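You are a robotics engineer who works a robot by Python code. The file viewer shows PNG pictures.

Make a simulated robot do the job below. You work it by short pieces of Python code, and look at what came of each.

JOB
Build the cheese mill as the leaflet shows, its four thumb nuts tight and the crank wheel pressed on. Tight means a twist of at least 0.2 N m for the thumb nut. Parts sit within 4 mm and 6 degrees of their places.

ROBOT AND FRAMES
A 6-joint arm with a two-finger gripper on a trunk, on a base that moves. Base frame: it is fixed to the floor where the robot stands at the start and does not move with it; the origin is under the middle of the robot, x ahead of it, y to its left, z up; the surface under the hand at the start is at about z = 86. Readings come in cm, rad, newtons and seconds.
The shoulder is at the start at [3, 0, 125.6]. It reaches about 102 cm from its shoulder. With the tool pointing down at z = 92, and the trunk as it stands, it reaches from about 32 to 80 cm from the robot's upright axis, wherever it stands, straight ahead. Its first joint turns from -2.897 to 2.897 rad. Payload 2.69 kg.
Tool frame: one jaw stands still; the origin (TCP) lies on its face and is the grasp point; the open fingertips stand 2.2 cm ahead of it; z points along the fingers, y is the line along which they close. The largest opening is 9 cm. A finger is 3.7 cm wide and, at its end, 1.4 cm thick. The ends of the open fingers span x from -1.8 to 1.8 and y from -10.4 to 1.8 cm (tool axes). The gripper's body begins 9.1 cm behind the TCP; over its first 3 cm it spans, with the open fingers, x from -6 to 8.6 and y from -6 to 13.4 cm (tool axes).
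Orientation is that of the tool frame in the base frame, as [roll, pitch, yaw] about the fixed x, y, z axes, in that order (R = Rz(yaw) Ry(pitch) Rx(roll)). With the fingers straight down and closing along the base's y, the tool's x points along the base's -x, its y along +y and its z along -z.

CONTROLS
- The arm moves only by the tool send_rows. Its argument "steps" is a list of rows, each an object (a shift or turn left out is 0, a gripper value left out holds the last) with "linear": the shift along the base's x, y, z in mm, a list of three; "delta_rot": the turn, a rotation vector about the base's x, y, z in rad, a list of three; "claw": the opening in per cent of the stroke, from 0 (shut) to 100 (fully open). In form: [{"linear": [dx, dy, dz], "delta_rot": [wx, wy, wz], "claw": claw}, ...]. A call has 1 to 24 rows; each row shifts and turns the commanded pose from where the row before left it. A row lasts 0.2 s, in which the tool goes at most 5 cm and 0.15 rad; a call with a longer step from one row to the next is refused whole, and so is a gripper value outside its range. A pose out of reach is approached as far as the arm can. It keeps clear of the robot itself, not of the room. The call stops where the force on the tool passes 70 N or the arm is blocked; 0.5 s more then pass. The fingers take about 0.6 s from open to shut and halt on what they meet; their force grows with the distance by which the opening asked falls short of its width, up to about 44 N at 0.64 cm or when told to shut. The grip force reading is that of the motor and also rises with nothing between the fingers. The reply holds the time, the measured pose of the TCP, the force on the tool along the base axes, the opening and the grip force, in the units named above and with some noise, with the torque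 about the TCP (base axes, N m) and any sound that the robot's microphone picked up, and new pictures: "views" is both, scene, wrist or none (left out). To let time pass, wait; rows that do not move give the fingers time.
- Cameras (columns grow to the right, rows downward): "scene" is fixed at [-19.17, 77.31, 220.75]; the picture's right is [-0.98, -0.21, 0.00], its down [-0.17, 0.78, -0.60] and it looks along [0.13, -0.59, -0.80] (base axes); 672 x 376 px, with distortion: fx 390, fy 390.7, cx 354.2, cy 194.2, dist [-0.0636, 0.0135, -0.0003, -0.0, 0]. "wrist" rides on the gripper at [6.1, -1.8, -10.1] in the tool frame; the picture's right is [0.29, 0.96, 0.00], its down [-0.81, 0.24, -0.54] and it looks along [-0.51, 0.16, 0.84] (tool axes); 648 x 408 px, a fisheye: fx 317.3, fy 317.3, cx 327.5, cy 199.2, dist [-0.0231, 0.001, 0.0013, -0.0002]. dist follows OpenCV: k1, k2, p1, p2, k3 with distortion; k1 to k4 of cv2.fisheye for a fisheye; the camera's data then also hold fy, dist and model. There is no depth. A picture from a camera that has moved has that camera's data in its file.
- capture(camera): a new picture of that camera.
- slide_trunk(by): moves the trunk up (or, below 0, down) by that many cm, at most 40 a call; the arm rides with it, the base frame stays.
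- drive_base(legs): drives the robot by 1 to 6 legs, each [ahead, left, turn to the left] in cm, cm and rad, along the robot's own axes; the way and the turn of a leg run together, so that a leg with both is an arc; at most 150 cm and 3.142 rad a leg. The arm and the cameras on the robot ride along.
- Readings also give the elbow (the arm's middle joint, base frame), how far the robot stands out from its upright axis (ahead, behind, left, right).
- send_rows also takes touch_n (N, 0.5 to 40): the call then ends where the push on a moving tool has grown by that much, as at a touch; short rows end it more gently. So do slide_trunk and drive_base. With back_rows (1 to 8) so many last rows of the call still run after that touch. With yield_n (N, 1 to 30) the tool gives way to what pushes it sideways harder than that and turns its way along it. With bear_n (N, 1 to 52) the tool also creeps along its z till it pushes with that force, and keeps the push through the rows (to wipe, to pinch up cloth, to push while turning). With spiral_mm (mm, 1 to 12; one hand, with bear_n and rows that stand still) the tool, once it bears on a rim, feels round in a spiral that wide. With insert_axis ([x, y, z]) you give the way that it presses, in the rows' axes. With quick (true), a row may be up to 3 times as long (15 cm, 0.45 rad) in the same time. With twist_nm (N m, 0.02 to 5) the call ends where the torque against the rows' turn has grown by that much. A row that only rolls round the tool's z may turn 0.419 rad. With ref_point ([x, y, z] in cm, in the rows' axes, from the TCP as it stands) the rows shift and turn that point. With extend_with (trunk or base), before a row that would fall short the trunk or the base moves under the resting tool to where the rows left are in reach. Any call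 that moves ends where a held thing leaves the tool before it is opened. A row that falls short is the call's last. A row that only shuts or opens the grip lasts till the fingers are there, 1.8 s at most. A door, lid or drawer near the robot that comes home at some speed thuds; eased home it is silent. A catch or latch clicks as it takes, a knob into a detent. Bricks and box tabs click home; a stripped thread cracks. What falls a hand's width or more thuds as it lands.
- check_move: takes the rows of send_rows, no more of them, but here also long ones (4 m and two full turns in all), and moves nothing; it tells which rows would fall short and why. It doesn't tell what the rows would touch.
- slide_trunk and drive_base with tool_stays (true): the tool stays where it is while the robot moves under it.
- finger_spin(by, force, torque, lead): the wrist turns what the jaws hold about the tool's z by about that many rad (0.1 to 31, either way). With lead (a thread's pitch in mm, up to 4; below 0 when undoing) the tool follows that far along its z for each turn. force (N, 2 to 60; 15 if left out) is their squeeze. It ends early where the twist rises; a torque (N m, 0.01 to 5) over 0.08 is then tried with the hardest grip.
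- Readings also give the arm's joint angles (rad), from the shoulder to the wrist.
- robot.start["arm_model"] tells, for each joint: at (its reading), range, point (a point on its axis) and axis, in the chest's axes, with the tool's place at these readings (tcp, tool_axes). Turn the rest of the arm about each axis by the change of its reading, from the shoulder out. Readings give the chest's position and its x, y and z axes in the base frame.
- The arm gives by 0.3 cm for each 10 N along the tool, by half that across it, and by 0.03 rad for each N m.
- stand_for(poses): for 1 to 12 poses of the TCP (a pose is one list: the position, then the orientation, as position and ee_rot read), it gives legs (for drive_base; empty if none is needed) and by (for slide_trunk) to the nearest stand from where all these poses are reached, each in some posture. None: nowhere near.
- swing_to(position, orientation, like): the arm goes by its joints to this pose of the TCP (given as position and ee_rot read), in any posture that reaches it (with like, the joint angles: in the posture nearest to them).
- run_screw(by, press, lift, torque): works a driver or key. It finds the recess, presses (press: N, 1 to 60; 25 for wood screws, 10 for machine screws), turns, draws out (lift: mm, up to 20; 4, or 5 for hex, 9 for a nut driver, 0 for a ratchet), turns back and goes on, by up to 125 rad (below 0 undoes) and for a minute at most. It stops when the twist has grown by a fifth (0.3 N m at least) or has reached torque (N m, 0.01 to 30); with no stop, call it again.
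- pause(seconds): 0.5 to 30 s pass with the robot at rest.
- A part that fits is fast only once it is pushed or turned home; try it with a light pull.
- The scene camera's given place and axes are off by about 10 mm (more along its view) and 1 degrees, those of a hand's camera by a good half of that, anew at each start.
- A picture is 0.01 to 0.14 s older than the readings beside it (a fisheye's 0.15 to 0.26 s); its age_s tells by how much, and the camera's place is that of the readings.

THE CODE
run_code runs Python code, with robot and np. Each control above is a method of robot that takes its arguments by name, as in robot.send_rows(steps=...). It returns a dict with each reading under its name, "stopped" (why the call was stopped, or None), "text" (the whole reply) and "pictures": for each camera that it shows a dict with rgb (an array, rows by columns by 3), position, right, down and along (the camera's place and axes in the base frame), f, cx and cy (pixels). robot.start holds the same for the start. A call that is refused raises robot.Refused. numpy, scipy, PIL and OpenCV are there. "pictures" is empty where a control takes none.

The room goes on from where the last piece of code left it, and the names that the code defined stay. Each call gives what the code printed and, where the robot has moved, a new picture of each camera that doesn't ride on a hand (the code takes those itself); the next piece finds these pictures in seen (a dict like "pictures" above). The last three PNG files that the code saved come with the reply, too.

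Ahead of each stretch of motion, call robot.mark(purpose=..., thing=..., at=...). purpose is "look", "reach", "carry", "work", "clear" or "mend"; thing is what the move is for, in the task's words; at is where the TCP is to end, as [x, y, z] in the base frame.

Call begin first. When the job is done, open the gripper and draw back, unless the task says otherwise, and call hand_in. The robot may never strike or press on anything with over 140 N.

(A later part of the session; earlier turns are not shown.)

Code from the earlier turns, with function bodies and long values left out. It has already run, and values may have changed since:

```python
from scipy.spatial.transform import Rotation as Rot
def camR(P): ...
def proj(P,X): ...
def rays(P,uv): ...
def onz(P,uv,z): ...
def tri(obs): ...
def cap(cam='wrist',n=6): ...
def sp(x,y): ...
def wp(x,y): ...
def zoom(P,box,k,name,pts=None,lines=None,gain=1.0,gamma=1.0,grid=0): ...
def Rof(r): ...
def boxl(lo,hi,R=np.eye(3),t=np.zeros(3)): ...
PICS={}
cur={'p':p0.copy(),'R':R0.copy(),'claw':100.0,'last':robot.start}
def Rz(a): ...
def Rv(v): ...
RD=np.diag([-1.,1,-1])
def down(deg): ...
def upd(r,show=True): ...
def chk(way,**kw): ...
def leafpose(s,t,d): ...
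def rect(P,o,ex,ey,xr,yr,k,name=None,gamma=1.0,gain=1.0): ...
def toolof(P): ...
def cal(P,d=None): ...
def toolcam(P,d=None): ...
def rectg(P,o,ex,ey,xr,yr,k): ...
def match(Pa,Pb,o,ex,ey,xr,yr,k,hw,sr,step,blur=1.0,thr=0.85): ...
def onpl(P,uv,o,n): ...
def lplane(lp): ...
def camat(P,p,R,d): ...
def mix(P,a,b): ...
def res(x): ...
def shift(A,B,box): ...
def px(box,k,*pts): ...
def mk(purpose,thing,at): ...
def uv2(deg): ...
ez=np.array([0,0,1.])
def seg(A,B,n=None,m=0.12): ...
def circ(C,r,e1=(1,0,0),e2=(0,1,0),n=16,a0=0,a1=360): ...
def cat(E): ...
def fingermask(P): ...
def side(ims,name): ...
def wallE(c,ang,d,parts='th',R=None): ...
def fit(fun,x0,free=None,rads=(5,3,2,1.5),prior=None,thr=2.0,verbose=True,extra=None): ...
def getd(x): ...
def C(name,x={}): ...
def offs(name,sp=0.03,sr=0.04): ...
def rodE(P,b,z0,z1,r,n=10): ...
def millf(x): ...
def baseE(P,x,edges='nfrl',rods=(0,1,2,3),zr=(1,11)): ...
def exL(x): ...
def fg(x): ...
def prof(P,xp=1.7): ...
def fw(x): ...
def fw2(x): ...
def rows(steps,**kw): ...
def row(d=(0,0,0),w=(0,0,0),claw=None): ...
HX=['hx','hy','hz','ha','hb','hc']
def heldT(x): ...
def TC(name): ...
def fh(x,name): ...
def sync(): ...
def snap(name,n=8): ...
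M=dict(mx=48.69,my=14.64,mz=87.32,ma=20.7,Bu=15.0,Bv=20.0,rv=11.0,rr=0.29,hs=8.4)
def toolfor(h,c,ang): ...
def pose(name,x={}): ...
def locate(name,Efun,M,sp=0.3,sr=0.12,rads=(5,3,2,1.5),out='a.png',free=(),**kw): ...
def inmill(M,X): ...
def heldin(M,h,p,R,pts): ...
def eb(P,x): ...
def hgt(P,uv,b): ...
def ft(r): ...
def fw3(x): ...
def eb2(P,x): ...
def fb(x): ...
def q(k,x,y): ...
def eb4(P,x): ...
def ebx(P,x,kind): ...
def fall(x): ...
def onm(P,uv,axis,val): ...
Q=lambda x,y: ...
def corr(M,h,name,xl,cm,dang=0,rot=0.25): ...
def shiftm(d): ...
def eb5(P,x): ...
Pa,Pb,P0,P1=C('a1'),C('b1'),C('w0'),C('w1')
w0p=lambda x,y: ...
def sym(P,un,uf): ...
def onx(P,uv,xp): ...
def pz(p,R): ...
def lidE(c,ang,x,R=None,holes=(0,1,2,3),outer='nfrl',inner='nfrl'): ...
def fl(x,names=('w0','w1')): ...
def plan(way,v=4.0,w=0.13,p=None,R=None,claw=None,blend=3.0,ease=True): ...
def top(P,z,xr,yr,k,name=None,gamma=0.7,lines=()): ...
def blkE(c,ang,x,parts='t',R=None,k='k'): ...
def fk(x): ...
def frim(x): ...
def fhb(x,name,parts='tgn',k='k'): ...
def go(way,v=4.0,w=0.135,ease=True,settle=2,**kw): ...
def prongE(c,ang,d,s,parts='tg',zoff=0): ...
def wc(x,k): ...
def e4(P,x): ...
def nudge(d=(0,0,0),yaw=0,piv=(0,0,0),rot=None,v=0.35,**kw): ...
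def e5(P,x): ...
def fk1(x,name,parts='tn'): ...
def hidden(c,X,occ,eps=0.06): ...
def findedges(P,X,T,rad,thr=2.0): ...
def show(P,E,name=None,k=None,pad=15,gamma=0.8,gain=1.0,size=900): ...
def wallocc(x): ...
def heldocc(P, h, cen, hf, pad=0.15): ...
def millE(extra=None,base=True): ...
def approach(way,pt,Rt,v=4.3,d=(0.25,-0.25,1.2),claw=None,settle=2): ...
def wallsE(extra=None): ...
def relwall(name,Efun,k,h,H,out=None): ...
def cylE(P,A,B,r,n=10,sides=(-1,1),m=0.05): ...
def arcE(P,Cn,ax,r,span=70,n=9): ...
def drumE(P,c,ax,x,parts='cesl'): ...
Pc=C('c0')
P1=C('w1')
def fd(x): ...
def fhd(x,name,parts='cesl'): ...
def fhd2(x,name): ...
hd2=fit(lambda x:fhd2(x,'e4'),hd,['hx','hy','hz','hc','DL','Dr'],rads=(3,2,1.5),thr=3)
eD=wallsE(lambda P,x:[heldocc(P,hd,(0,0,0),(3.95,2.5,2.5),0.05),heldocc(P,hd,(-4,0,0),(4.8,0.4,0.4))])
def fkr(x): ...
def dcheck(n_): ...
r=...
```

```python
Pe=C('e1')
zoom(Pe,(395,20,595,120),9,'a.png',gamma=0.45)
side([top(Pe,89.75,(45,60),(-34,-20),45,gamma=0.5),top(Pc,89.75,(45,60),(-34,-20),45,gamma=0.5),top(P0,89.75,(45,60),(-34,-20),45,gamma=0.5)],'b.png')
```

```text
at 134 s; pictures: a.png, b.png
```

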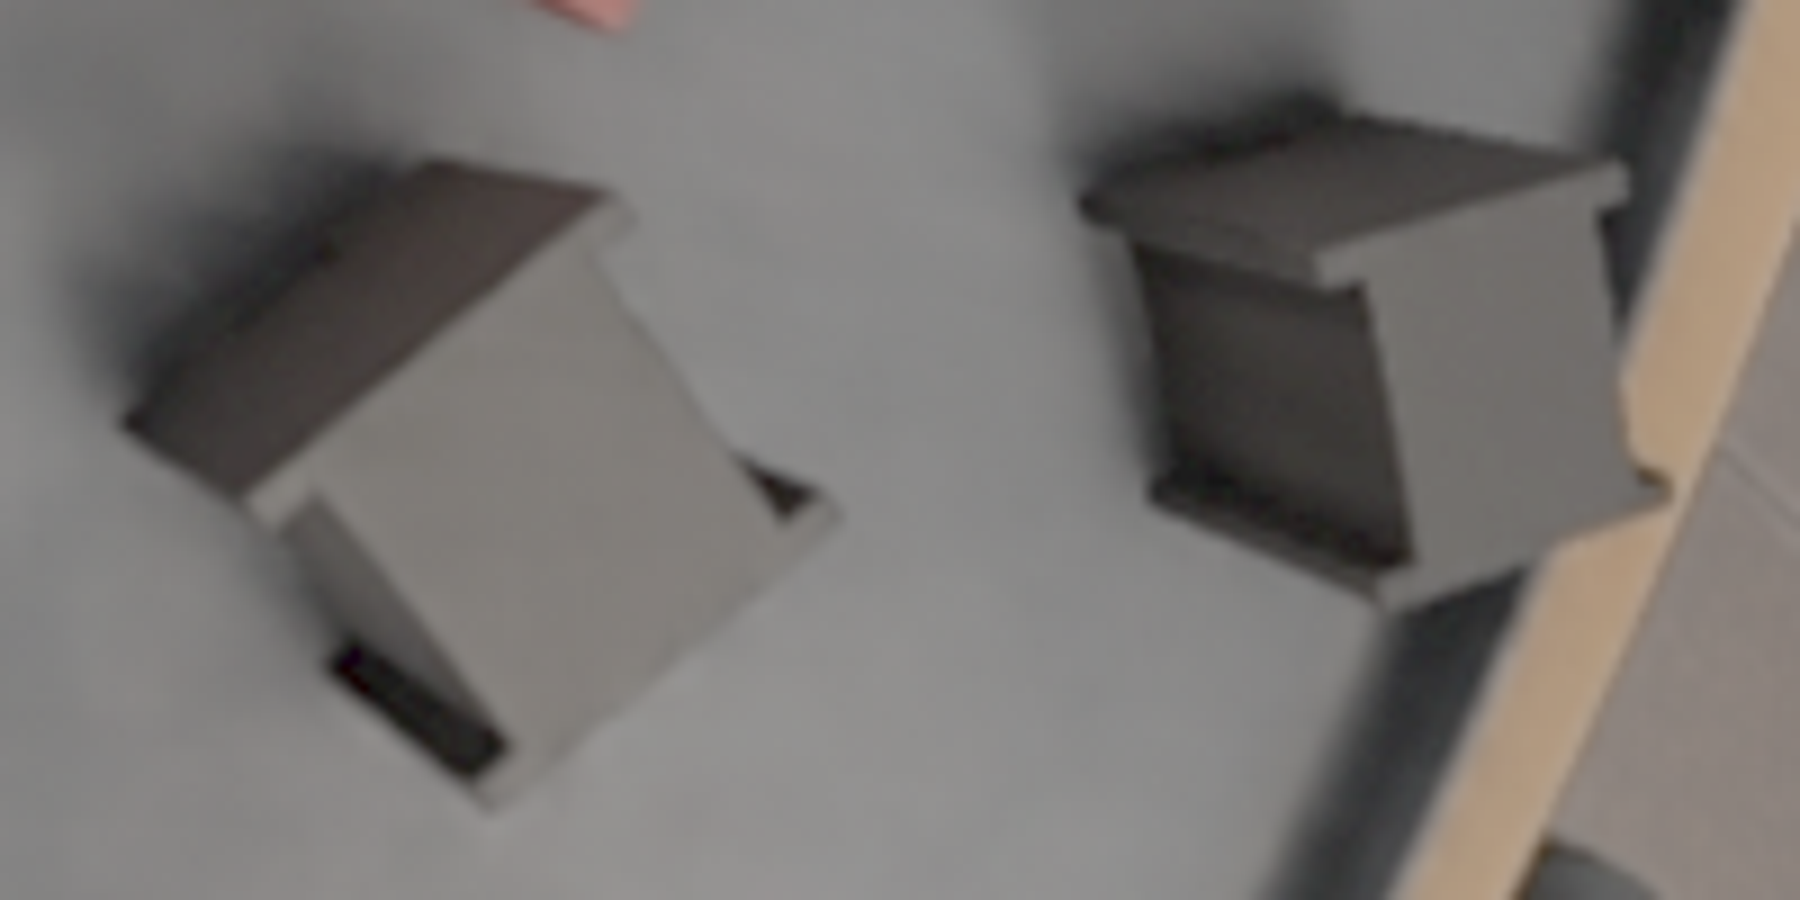

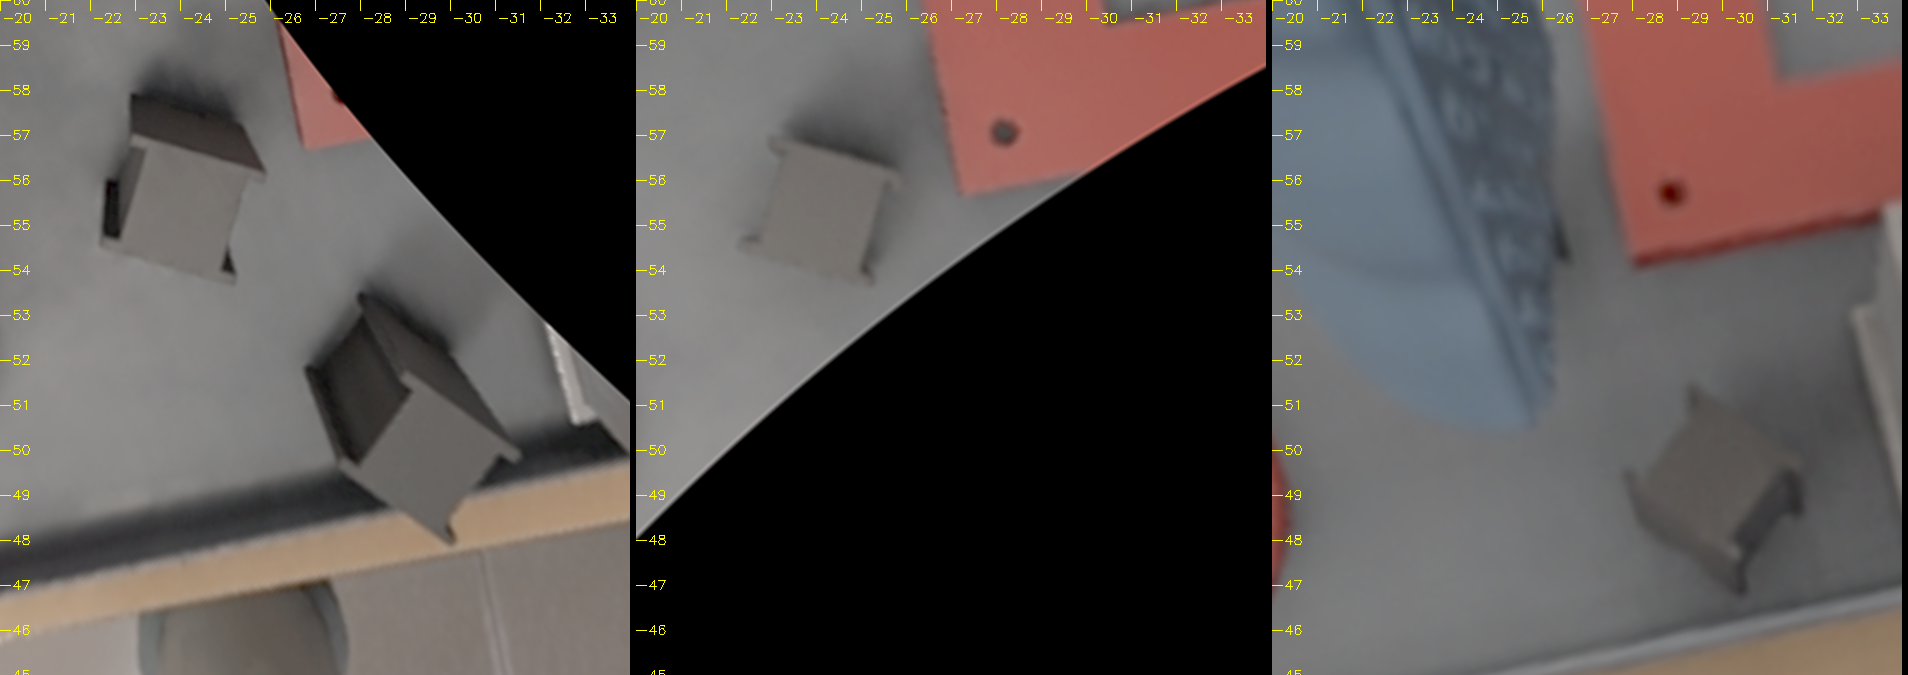

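```python
def capE(P,c,ang,x,R=None,top=True):
    u,v=uv2(ang); w=ez
    if R is not None: u,v,w=R.T
    c=np.array(c,float); f=lambda a,b,z=0:c+u*a+v*b+w*z; E=[]
    L,Wb,Wf,Li,H=x['cL']/2,x['cW']/2,x['cF']/2,x['cI']/2,x['cH']
    cam=(P['position']-c); cu,cv=cam@u,cam@v
    for s in (-1,1):
        E.append(seg(f(s*Wb,-Li),f(s*Wb,Li),8,0.15)); E.append(seg(f(-Wf,s*L),f(Wf,s*L),10,0.08))
        for t in (-1,1): E+=[seg(f(s*Wf,t*Li),f(s*Wf,t*L),1,0.5),seg(f(s*Wb,t*Li),f(s*Wf,t*Li),1,0.6)]
    if not top: return E
    for s in (-1,1):
        for t in (-1,1):
            E.append(seg(f(s*Wf,t*L),f(s*Wf,t*L,-H),5,0.15))
        E.append(seg(f(s*Wb,-Li,-H),f(s*Wb,Li,-H),6,0.2))
    Rm=np.array([u,v,w]).T
    P['occ']=P.get('occ',[])+[(f(0,0,-H/2),Rm,(Wb,L,H/2))]+[(f(0,s*(L+Li)/2,-H/2),Rm,(Wf,(L-Li)/2+0.03,H/2)) for s in (-1,1)]
    return E
Cd=dict(cL=2.68,cW=2.35,cF=3.15,cI=2.1,cH=3.3,c1x=55.35,c1y=-24.1,c1a=73,c2x=49.7,c2y=-29.5,c2a=54,cz=89.7)
pri={}
for k in ('c0','e1','w0','w1'): pri.update(offs(k,0.06,0.08))
for k in ('w1','w0'): pri[k+'_x']=(0.1,0.12); pri[k+'_y']=(0.1,0.12)
def fc(x):
    o=[]
    for n_,ks in (('e1','12'),('c0','1'),('w0','2'),('w1','1')):
        P=C(n_,x); E=[]
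        for k in ks: E+=capE(P,(x['c'+k+'x'],x['c'+k+'y'],x['cz']),x['c'+k+'a'],x)
        o.append((P,E))
    return o
C2=fit(fc,dict(Cd,**{k:m for k,(m,s) in pri.items()}),prior=pri,rads=(3,2,1.5),thr=1.0)
V=fc(C2); show(*V[0],'a.png',size=1500,gamma=0.5); side([show(*w_,size=500,pad=8,gamma=0.5) for w_ in V[1:]],'b.png')
```

```text
cL=2.675(0.01) cW=2.378(0.01) cF=3.135(0.02) cI=2.120(0.02) cH=3.278(0.03) c1x=55.265(0.04) c1y=-24.079(0.04) c1a=73.723(0.22) c2x=49.654(0.05) c2y=-29.610(0.05) c2a=54.046(0.27) cz=89.567(0.10) c0_x=-0.029(0.04) c0_y=-0.018(0.04) c0_z=-0.044(0.06) c0_a=0.013(0.08) c0_b=-0.001(0.08) c0_c=0.000(0.08) e1_x=0.040(0.05) e1_y=0.014(0.04) e1_z=0.030(0.05) e1_a=-0.018(0.07) e1_b=0.029(0.08) e1_c=0.007(0.08) w0_x=0.046(0.08) w0_y=0.158(0.06) w0_z=0.017(0.06) w0_a=0.015(0.08) w0_b=0.005(0.08) w0_c=0.007(0.08) w1_x=0.109(0.06) w1_y=0.059(0.08) w1_z=-0.004(0.06) w1_a=0.004(0.08) w1_b=0.007(0.08) w1_c=0.002(0.08) | n [120, 53, 58, 63] med 0.11
at 134 s; pictures: a.png, b.png
```

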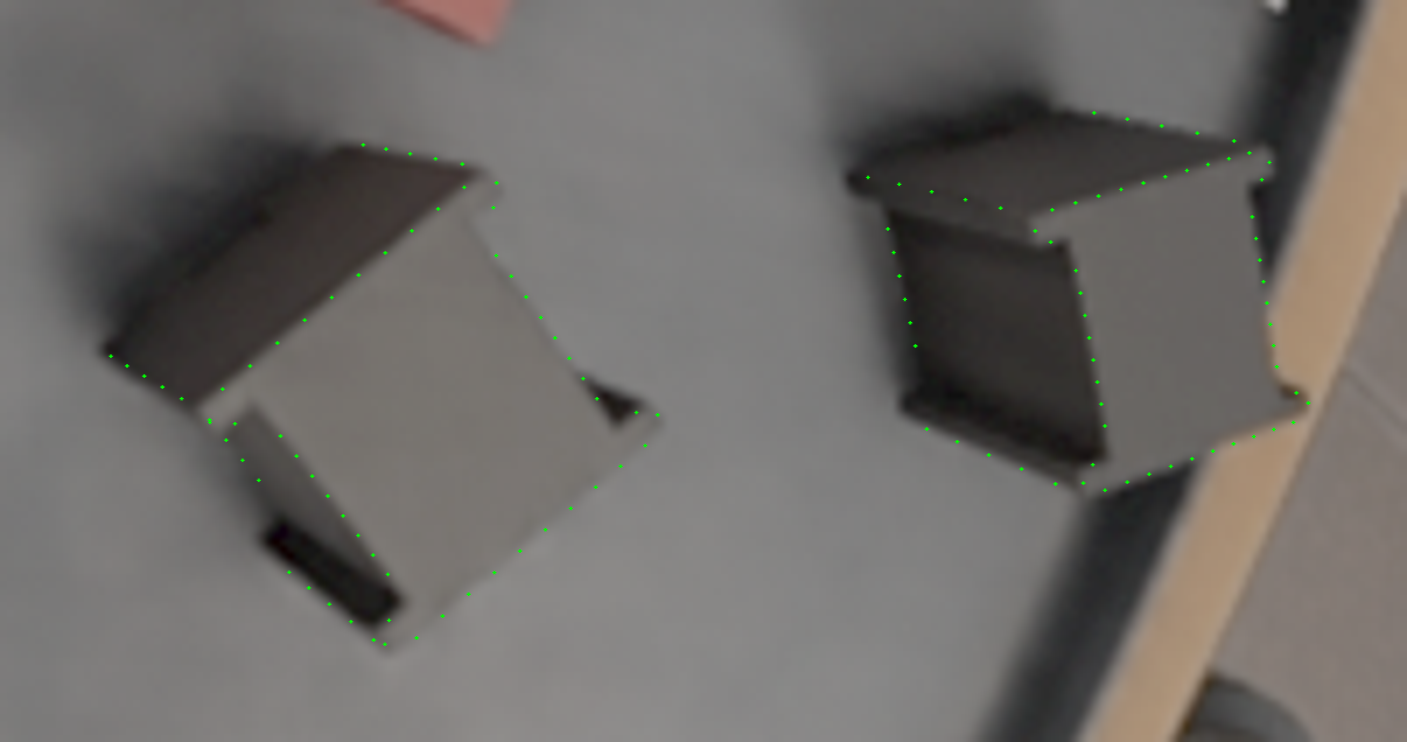

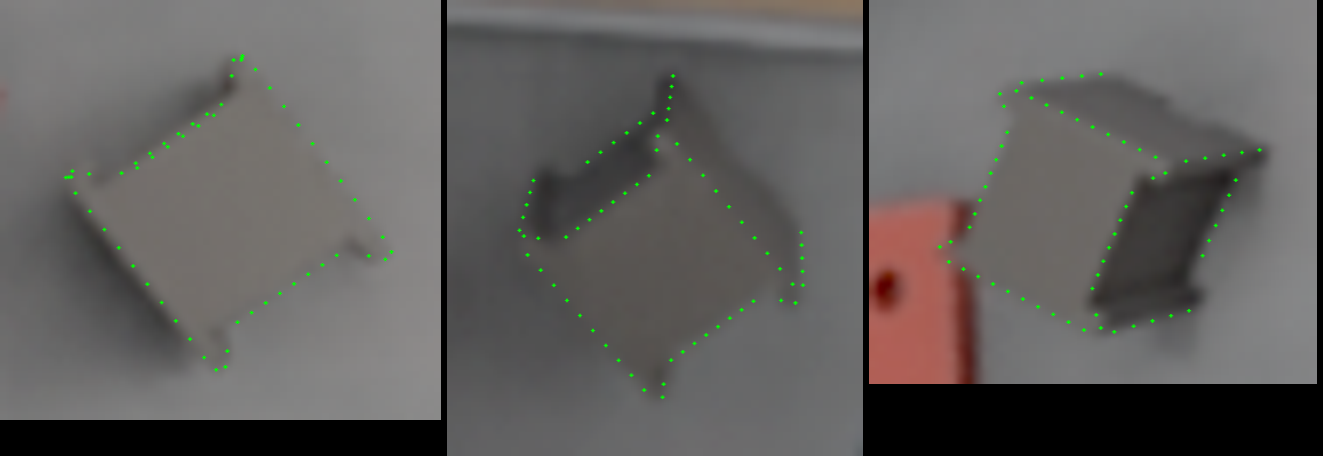

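```python
Cd={k:C2[k] for k in Cd}; Cd['cz']=89.62
side([zoom(P0,(220,103,290,178),10,None,gamma=0.7),zoom(C('c1'),(560,222,648,315),8,None,gamma=0.7),zoom(P1,(45,0,115,42),7,None,gamma=0.7)],'a.png')
```

```text
at 134 s; pictures: a.png
```

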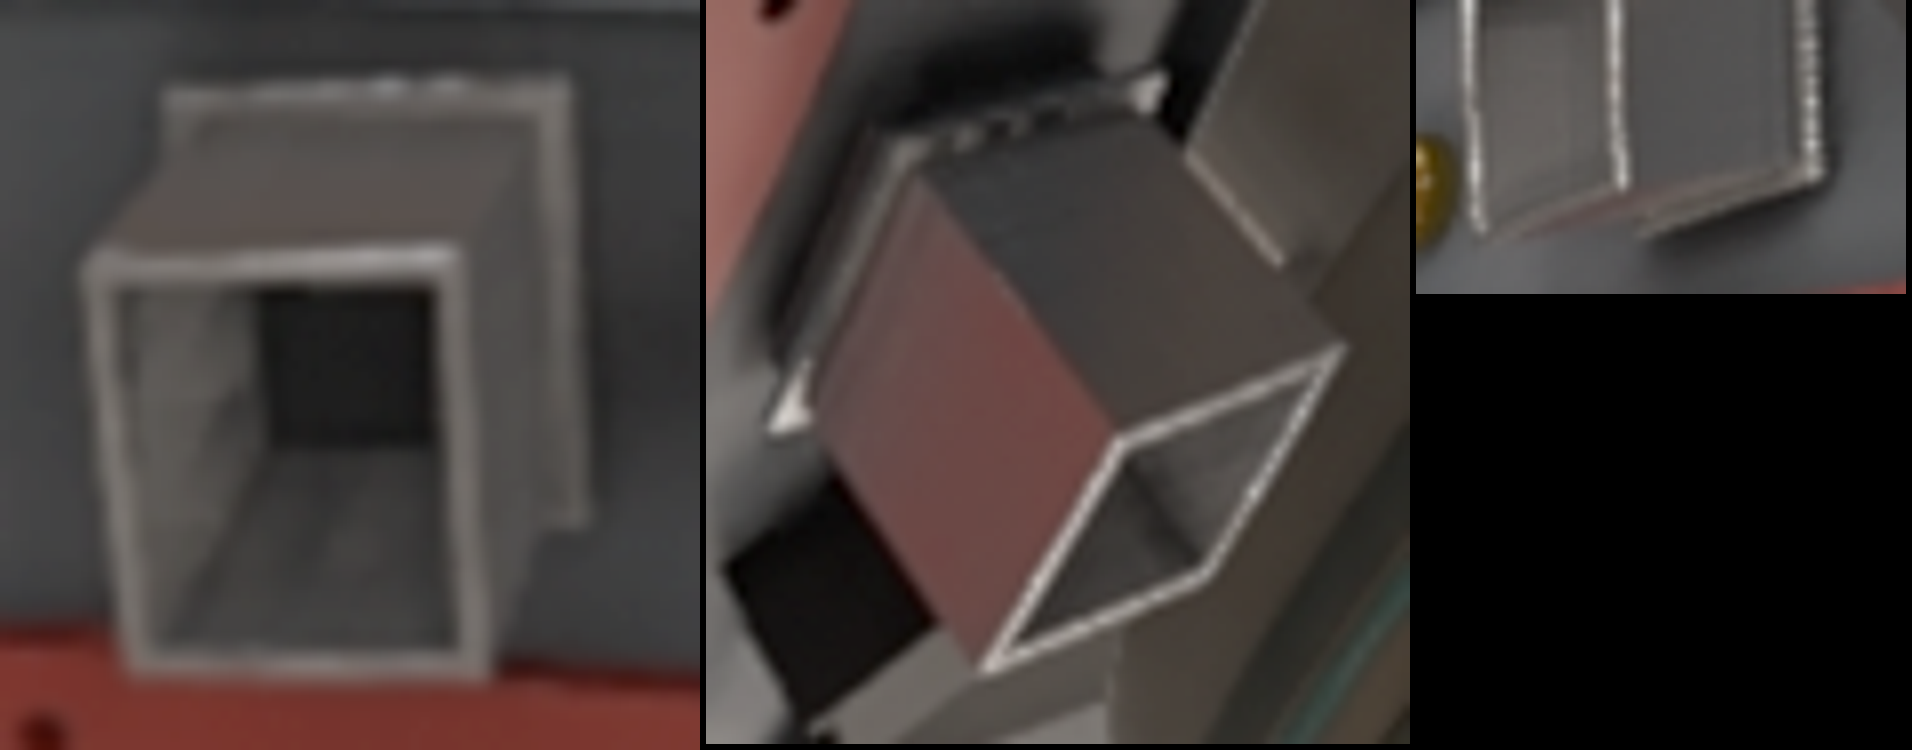

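```python
A_=lambda x,y:(C('w0',C2),px((220,103),10,(x,y))[0]); B_=lambda x,y:(C('c1'),px((560,222),8,(x-706,y))[0])
HT=[]
for n_,o in [('top near -y',[A_(85,255),B_(1346,345)]),('top near +y',[A_(462,245),B_(1208,577)]),('top far +y',[A_(492,678),B_(984,674)]),('top far -y',[A_(130,680),B_(1116,437)]),('fl near -y',[A_(166,92),B_(1168,78)]),('fl far +y',[A_(590,525),B_(770,432)])]:
    X,e=tri(o); HT.append(X); print(n_,X,e)
HT=np.array(HT); print(np.linalg.norm(np.diff(HT[[0,1,2,3,0]],axis=0),axis=1),HT[:4].mean(0))
def foot(tg,Rg,op,half=1.85,tf=1.5,tm=2.4): return [np.array(L)@Rg.T+tg for L in ([[-half,0,0],[half,0,0],[half,tf,0],[-half,tf,0],[-half,0,0]],[[-half,-op,0],[half,-op,0],[half,-op-tm,0],[-half,-op-tm,0],[-half,-op,0]])]
c2=np.array([Cd['c2x'],Cd['c2y'],0]); uc,vc=uv2(Cd['c2a'])
side([top(Pe,89.62,(44,58),(-40,-24),45,gamma=0.5,lines=foot(c2+vc*1.59*s,down(Cd['c2a']+(0 if s>0 else 180)),3.3)+[HT[[0,1,2,3,0]]]) for s in (1,-1)],'a.png')
```

```text
top near -y [ 50.318 -38.567  92.305] [array([0.2, 0.1]), array([ 0.2, -0.2])]
top near +y [ 49.216 -34.578  92.298] [array([0.4, 0.3]), array([ 0.3, -0.4])]
top far +y [ 54.002 -33.271  92.369] [array([-0.1, -0.1]), array([-0.1,  0.2])]
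top far -y [ 55.212 -37.253  92.312] [array([0.2, 0.2]), array([ 0.2, -0.3])]
fl near -y [ 50.065 -39.024  87.395] [array([0.3, 0.1]), array([ 0.2, -0.2])]
fl far +y [ 54.303 -32.736  87.33 ] [array([0.2, 0.1]), array([ 0.2, -0.2])]
[4.138 4.961 4.162 5.068] [ 52.187 -35.917  92.321]
at 134 s; pictures: a.png
```

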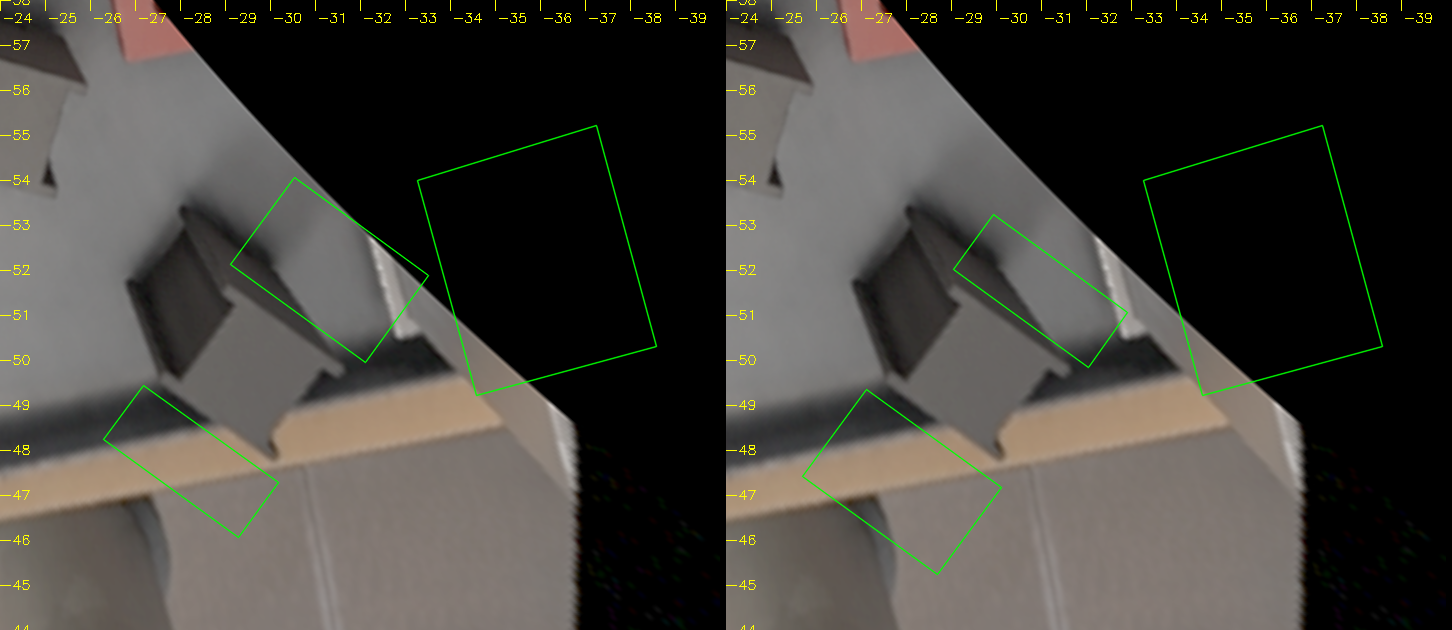

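```python
u,v=uv2(M['ma']); p=cur['p'].copy()
mk('clear','grater drum',p+ez*9)
rows([row(ez*0.05,claw=64),row(-u*0.35,claw=68),row(ez*1.5),row(ez*3.5),row(ez*3.5)])
c1=np.array([Cd['c1x'],Cd['c1y'],Cd['cz']]); uc,vc=uv2(Cd['c1a'])
tg=c1+vc*(1.34+0.3)+ez*0.85
mk('reach','bearing cap',tg)
go([(np.array([49,-2,104.3]),down(100),55),(tg+np.array([0,3,7]),down(78),42),(tg+ez*2.6,down(Cd['c1a']),40)])
P=snap('f1')
def fhc(x,name):
    c,R=heldT(x); T=TC(name); return [(T,capE(T,c,0,x,R=R))]
def world2held(name,c,ang):
    p,R=pose(name); t=R.T@(np.array(c)-p); a=np.degrees(Rot.from_matrix(R.T@Rz(np.radians(ang))@RD.T).as_rotvec())
    return dict(zip(HX,[float(q_) for q_ in np.r_[t,a]]))
def held2world(name,h):
    p,R=pose(name); t,Rh=heldT(h); Rw=R@Rh; return p+R@t,np.degrees(np.arctan2(Rw[1,0],Rw[0,0]))
hc=fit(lambda x:fhc(x,'f1'),dict(Cd,**world2held('f1',c1,Cd['c1a'])),['hx','hy','hz','hc'],rads=(5,3,2,1.5),thr=1)
print(held2world('f1',hc)); side([zoom(P,(0,0,648,408),2,None,gamma=0.7),show(*fhc(hc,'f1')[0],size=600,gamma=0.5)],'a.png')
```

```text
t 135.4 p [45.76, 13.33, 103.94] rot [-3.134, 0.005, -1.2] F [0.2, -0.1, -0.7] T [-0.02, -0.02, -0.03] w 6.1 ff 0.2 stop None
    joints allow a turn about the tool's z of: [4.014, -1.92]
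    tool [ 45.806  13.388 103.944]
t 138.6 p [53.58, -23.73, 93.24] rot [3.136, -0.006, -1.851] F [-0.4, -0.4, 0.7] T [-0.03, 0.03, 0.0] w 3.58 ff 0.0 stop None
    mean force: [-0.03, -0.54, -0.19] | joints allow a turn about the tool's z of: [4.014, -1.92]
    tool [ 53.646 -23.648  93.158] err [-0.04 -0.03  0.09] [-0.28  0.42  0.21] q [-0.18, 0.73, 0.0, 2.229, -0.019, 0.188, -1.087]
hx=-0.090(0.02) hy=-1.598(0.00) hz=3.635(0.04) hc=0.163(0.23) | n [60] med 0.18
(array([ 55.18 , -24.022,  89.513]), np.float64(73.76999034087731))
at 139 s; pictures: scene, a.png
```

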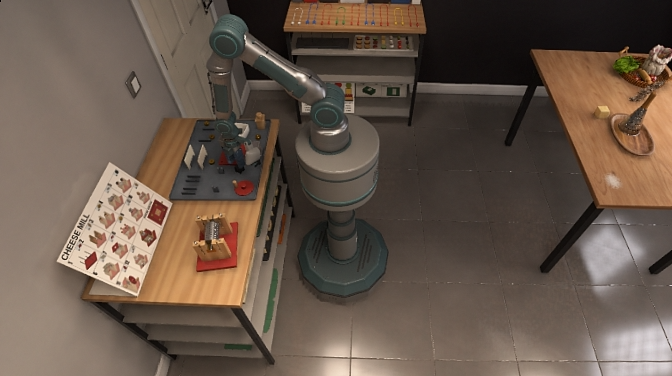

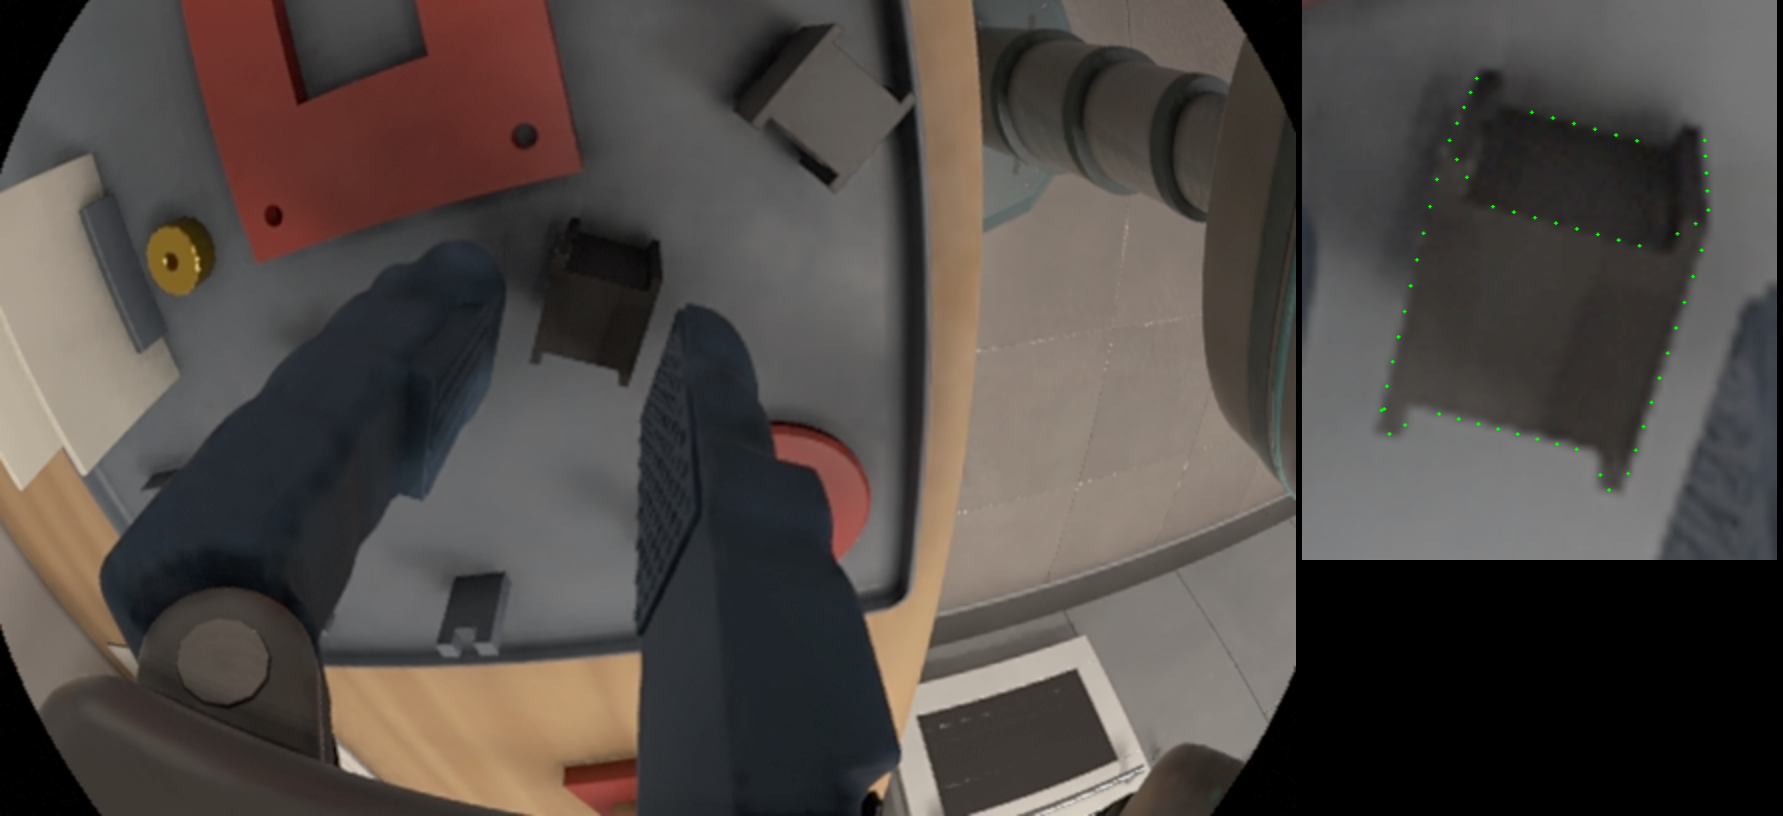

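```python
def gripcap(n1,n2,cw,ang,xoff=0,hz=0.8,claw=38):
    uc,vc=uv2(ang); tg=cw+vc*(1.34+0.25)+uc*xoff+ez*hz
    mk('reach','bearing cap',tg)
    go([(tg,down(ang),claw)],v=0.9,settle=2)
    snap(n1); hc=fit(lambda x:fhc(x,n1),dict(Cd,**world2held(n1,cw,ang)),['hx','hy','hz','hc'],rads=(5,3,2,1.5),thr=1)
    gap=-hc['hy']-1.335; print(gap); assert -0.05<gap<0.55
    rows([row(-vc*max(gap-0.06,0),claw=claw-3),row(claw=0),row()])
    snap(n2); hc=fit(lambda x:fhc(x,n2),dict(hc,hy=-1.33),HX,rads=(4,3,2,1.5),thr=1,prior={'ha':(0,0.3),'hc':(0,0.5)})
    show(*fhc(hc,n2)[0],'a.png',size=700,gamma=0.5); return hc
cw,ang=held2world('f1',hc); cw[2]=89.56
hc=gripcap('f2','f3',cw,ang)
```

```text
t 140.0 p [53.89, -23.54, 90.38] rot [3.141, 0.006, -1.859] F [-1.0, 0.3, 0.2] T [-0.01, -0.01, -0.02] w 3.47 ff 0.0 stop None
    mean force: [0.24, -0.32, -0.31] | joints allow a turn about the tool's z of: [4.189, -1.92]
    tool [ 53.914 -23.439  90.348] err [ 0.26  0.14 -0.01] [ 0.29 -0.09 -0.28] q [-0.178, 0.803, 0.0, 2.21, 0.035, 0.122, -1.136]
hx=0.086(0.02) hy=-1.489(0.00) hz=0.910(0.03) hc=-0.260(0.22) | n [56] med 0.24
0.15371894981251488
t 141.0 p [53.96, -23.59, 90.35] rot [3.141, 0.004, -1.859] F [-0.5, -1.1, 0.4] T [-0.01, -0.02, -0.02] w 2.58 ff 43.7 stop None
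    mean force: [-0.08, 0.13, -0.47] | joints allow a turn about the tool's z of: [4.189, -1.92]
    tool [ 53.954 -23.691  90.294]
hx=0.040(0.02) hy=-1.289(0.01) hz=0.838(0.03) ha=0.278(0.24) hb=0.756(0.20) hc=0.041(0.25) | n [44] med 0.14
at 141 s; pictures: scene, a.png
```

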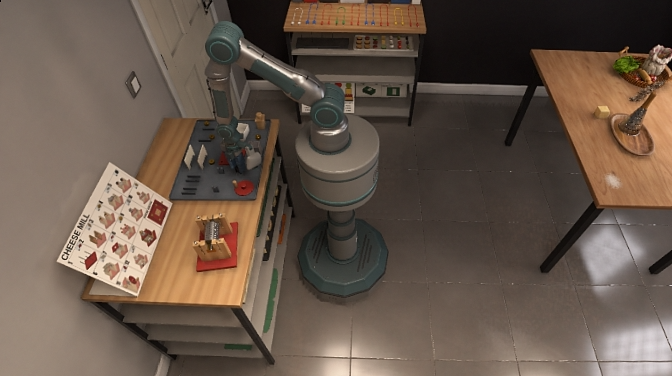

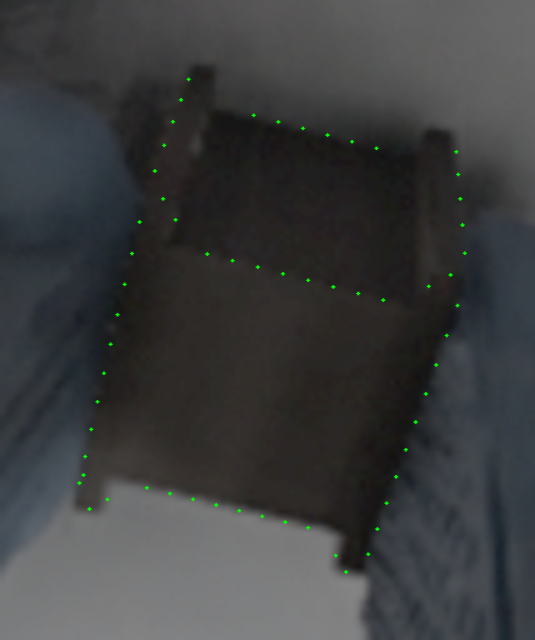

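```python
def carrycap(k,way):
    c,a=wc(M,k); h0=dict(hc,ha=0,hb=0,hc=0); pt,Rt=toolfor(h0,c+ez*(3.28+0.65),a)
    mk('carry','bearing cap',pt-ez*3.9)
    approach(way+[(pt+ez*2.6,Rt)],pt,Rt,d=(0.2,-0.2,1.2))
def capcheck(n_,k,refit=False):
    global hc
    P=snap(n_)
    if refit: hc=fit(lambda x:fhc(x,n_),hc,HX,rads=(2.5,1.5),thr=2,prior={'ha':(0,0.4),'hc':(0,0.4),'hb':(0,0.6),'hz':(hc['hz'],0.05)})
    e_=wallsE(lambda P,x:[heldocc(P,hc,(0,0,-1.64),(1.58,1.35,1.64))])
    xl,d,a_=relwall(n_,e_,k,hc,3.28)
    Pw=C(n_,xl); side([zoom(P,(250,80,380,260),6,None,gamma=0.6),show(*fhc(hc,n_)[0],size=600,gamma=0.5)],'b.png'); show(Pw,e_(Pw,xl),'a.png',size=1000)
    return d,a_
p=cur['p']
carrycap('L',[(p+ez*3.5,None),(p+np.array([-1,6,13]),down(62)),(np.array([50,3,107]),down(30))])
d,a_=capcheck('f4','L',True)
```

```text
t 145.3 p [46.06, 20.98, 103.75] rot [-3.141, 0.0, -2.78] F [0.2, -0.5, -0.1] T [0.02, -0.01, -0.03] w 2.58 ff 44.1 stop None
    mean force: [0.37, 0.05, -0.39] | joints allow a turn about the tool's z of: [2.269, -3.665]
    tool [ 46.099  20.93  103.733] err [-0.19  0.15 -0.23] [-0.06 -0.01  0.14] q [-1.009, 0.789, 0.0, 1.564, -0.002, 0.787, 0.649]
hx=0.117(0.02) hy=-1.327(0.01) hz=0.728(0.03) ha=0.284(0.30) hb=0.993(0.26) hc=-0.190(0.25) | n [40] med 0.18
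held bottom - slot mouth [-0.239  0.027  0.521] angles [-0.419  0.934  0.593] walls [-0.152  5.465 -0.034 -0.083 -5.456 -0.046] off [ 0.008 -0.078 -0.007 -0.044 -0.088  0.129]
at 145 s; pictures: scene, b.png, a.png
```

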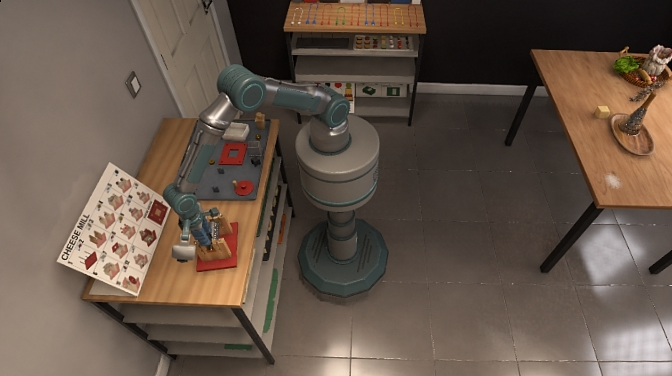

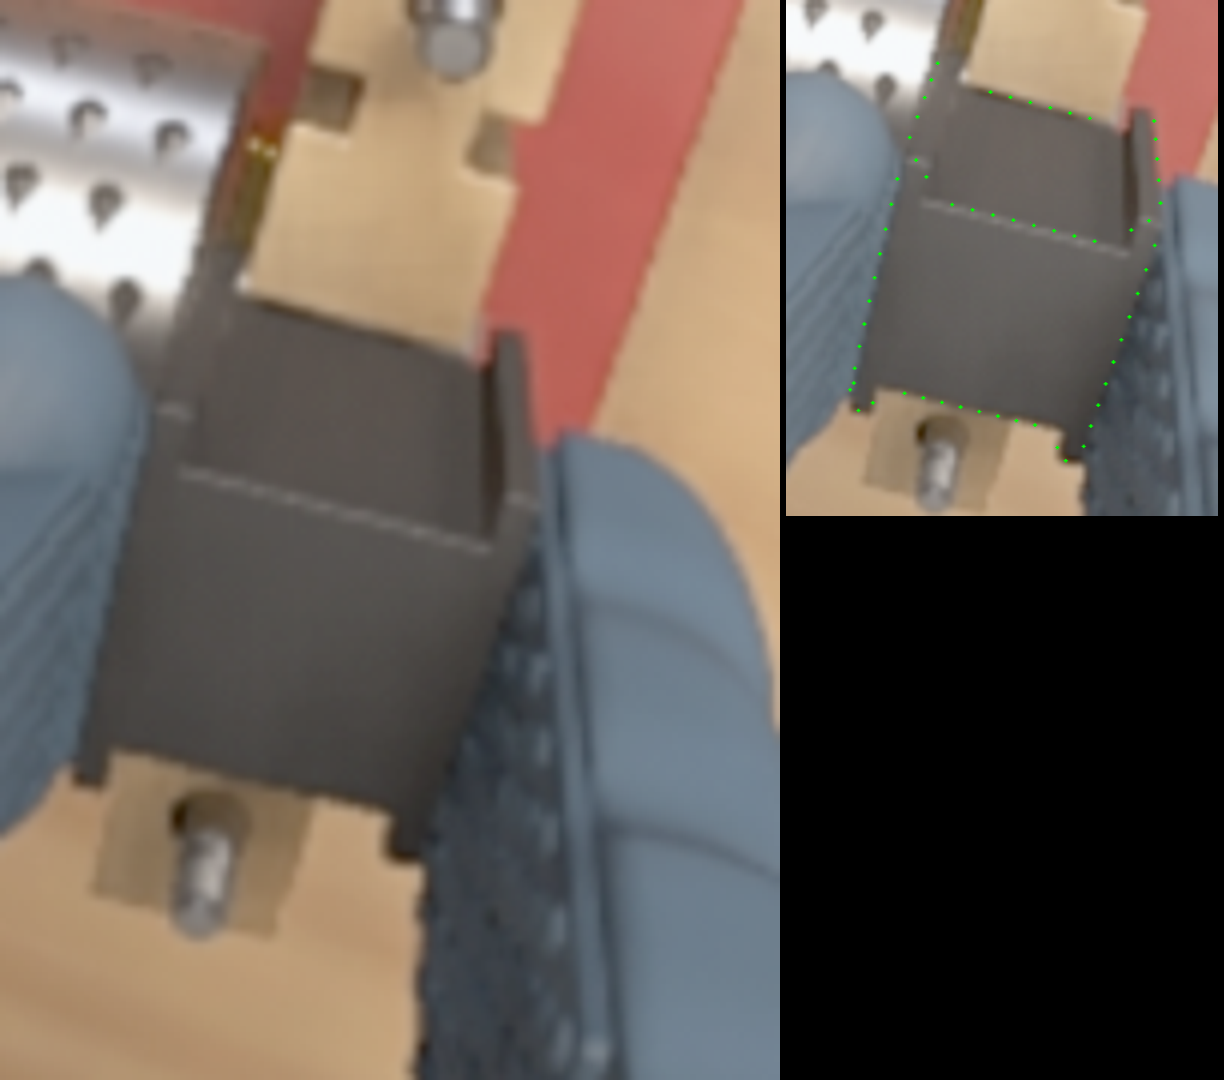

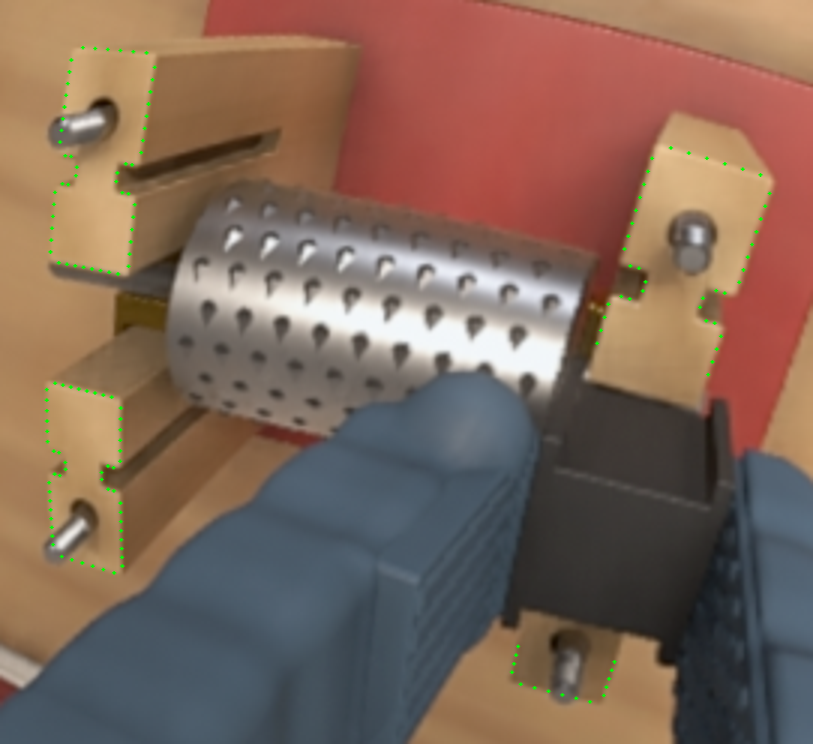

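```python
def rt():
    "radial and tangential unit vectors in mill axes"
    d=cur['p'][:2]-np.array([13.6,-31.0]); a=np.arctan2(d[1],d[0])-np.radians(M['ma']); return np.array([np.cos(a),np.sin(a)]),np.array([-np.sin(a),np.cos(a)])
def fixd(want,dz,kr=0.7,kt=0.4,yaw=0,piv=(0,-1.33,0),**kw):
    r_,t_=rt(); want=np.array(want); c=r_*(want@r_)*kr+t_*(want@t_)*kt; print('cmd rad/tan',c@r_,c@t_,'want',want@r_,want@t_)
    return nudge((c[0],c[1],dz),yaw,piv,v=0.16,**kw)
d0=d.copy(); fixd((0.22,-0.035),-0.28,yaw=-0.3)
d,a_=capcheck('f5','L'); r_,t_=rt(); print('moved rad/tan',(d-d0)[:2]@r_,(d-d0)[:2]@t_)
```

```text
cmd rad/tan 0.10733903418465802 -0.06463607823096262 want 0.15334147740665435 -0.1615901955774066
t 146.4 p [46.3, 20.88, 103.61] rot [-3.14, -0.002, -2.787] F [-0.1, -1.0, -0.9] T [0.02, -0.03, 0.03] w 2.58 ff 44.1 stop None
    mean force: [0.62, 0.23, -0.15] | joints allow a turn about the tool's z of: [2.269, -3.665]
    tool [ 46.33   20.904 103.468] err [ 0.11 -0.09  0.02] [-0.07  0.07 -0.15] q [-1.007, 0.796, 0.0, 1.559, -0.002, 0.787, 0.656]
held bottom - slot mouth [-0.145 -0.014  0.316] angles [-0.44   1.029  0.078] walls [-0.143  5.461 -0.031 -0.07  -5.467  0.022] off [-0.093 -0.052  0.051 -0.03  -0.085  0.063]
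moved rad/tan 0.050542555095420445 -0.0898740935694707
at 146 s; pictures: scene, b.png, a.png
```

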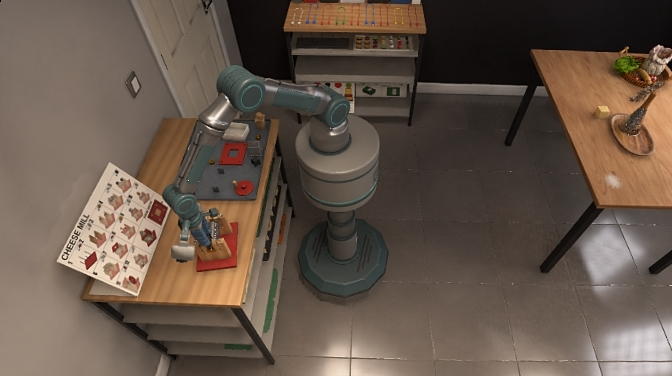

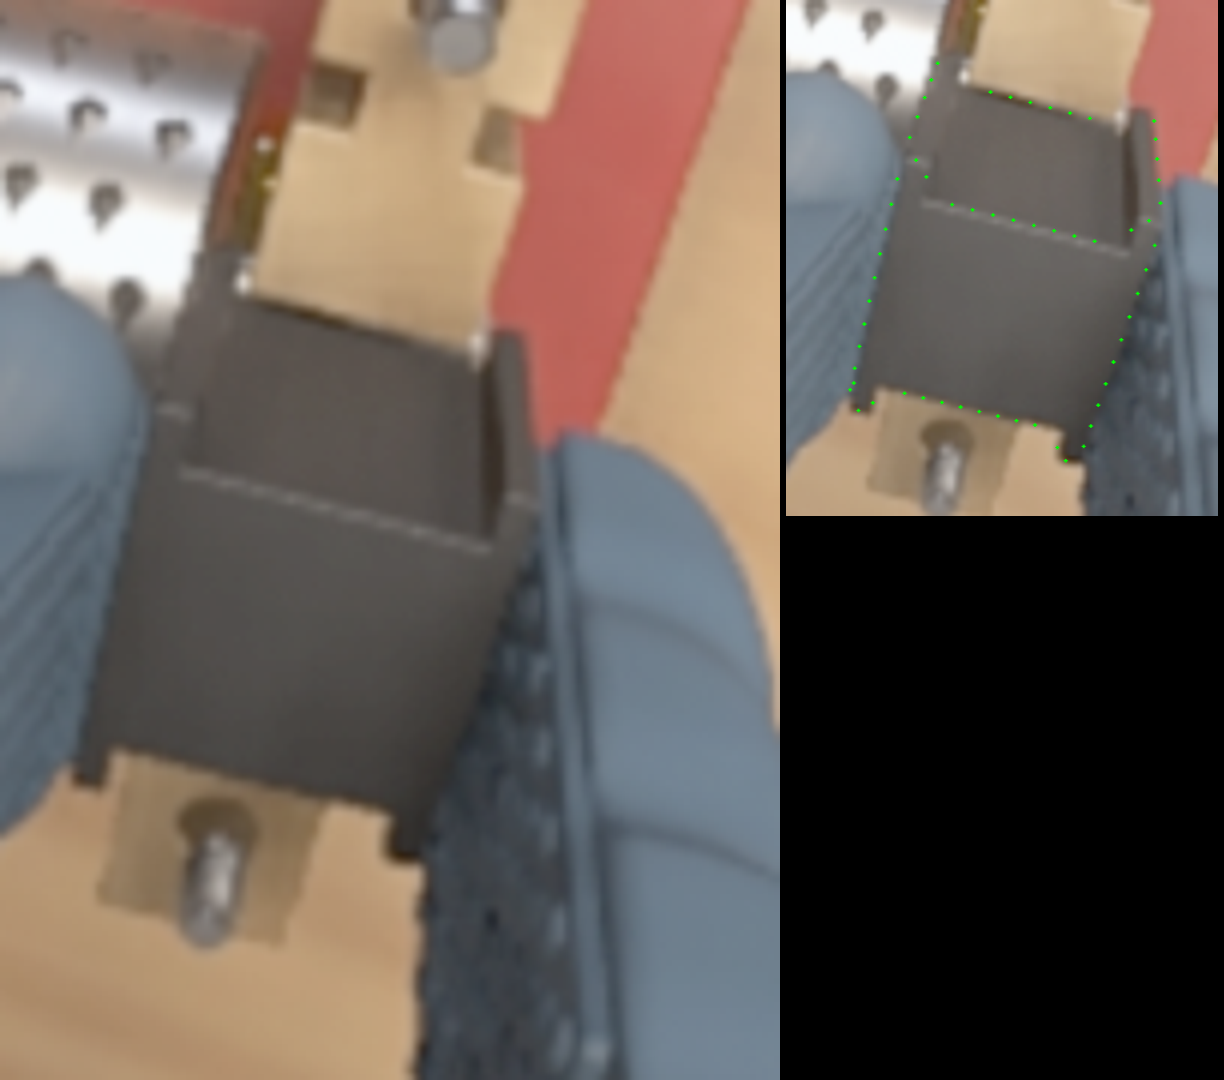

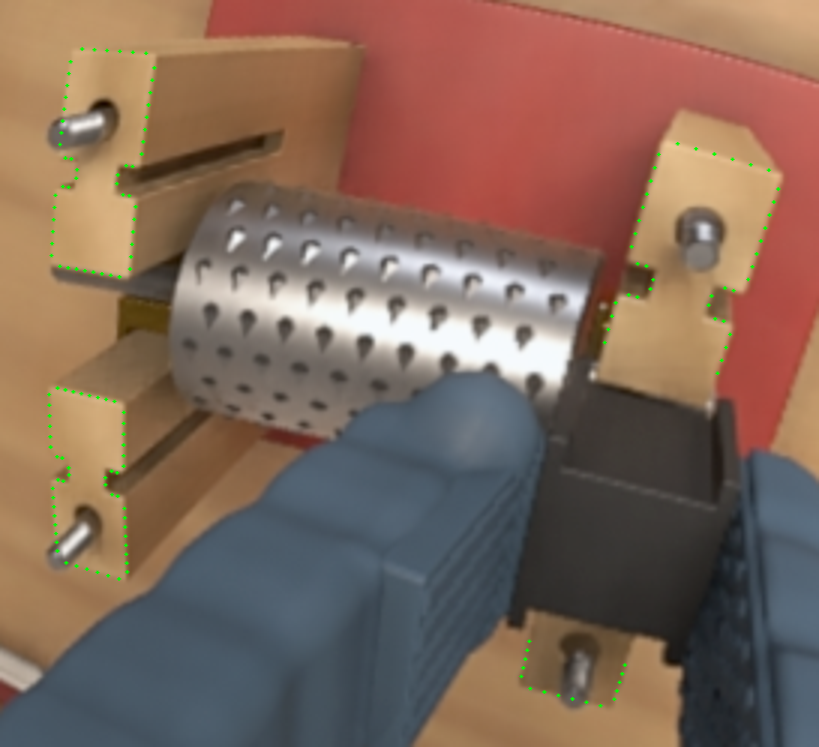

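```python
r=rows([row(shiftm((0.07,0.005,-0.03))),row(shiftm((0.06,0.005,-0.03))),row(-ez*0.15),row(-ez*0.25),row(-ez*0.3)]+[row(-ez*0.5)]*4+[row(-ez*0.25)]*5,touch_n=4); ft(r)
d,a_=capcheck('f6','L')
```

```text
t 149.9 p [46.48, 20.92, 100.04] rot [-3.141, -0.003, -2.789] F [-0.3, 0.1, 0.5] T [-0.02, 0.03, 0.01] w 2.58 ff 44.0 stop stopped in row 14: the force on the tool changed by as much as was asked; the commanded pose now lies on the row's line, as far along as the tool got
    joints allow a turn about the tool's z of: [2.269, -3.665] | stopped in row 14: the force on the tool changed by as much as was asked; the commanded pose now lies on the row's line, as far along as the tool got
    tool [ 46.538  20.976 100.009]
    mill F [-0.246  0.199  0.5  ] T [-0.008  0.035  0.01 ]
held bottom - slot mouth [ 0.012 -0.079 -3.17 ] angles [-0.383  1.062  0.084] walls [-0.062  5.47   0.013 -0.156 -5.462  0.008] off [-0.056 -0.097  0.025  0.047 -0.077  0.16 ]
at 150 s; pictures: scene, b.png, a.png
```

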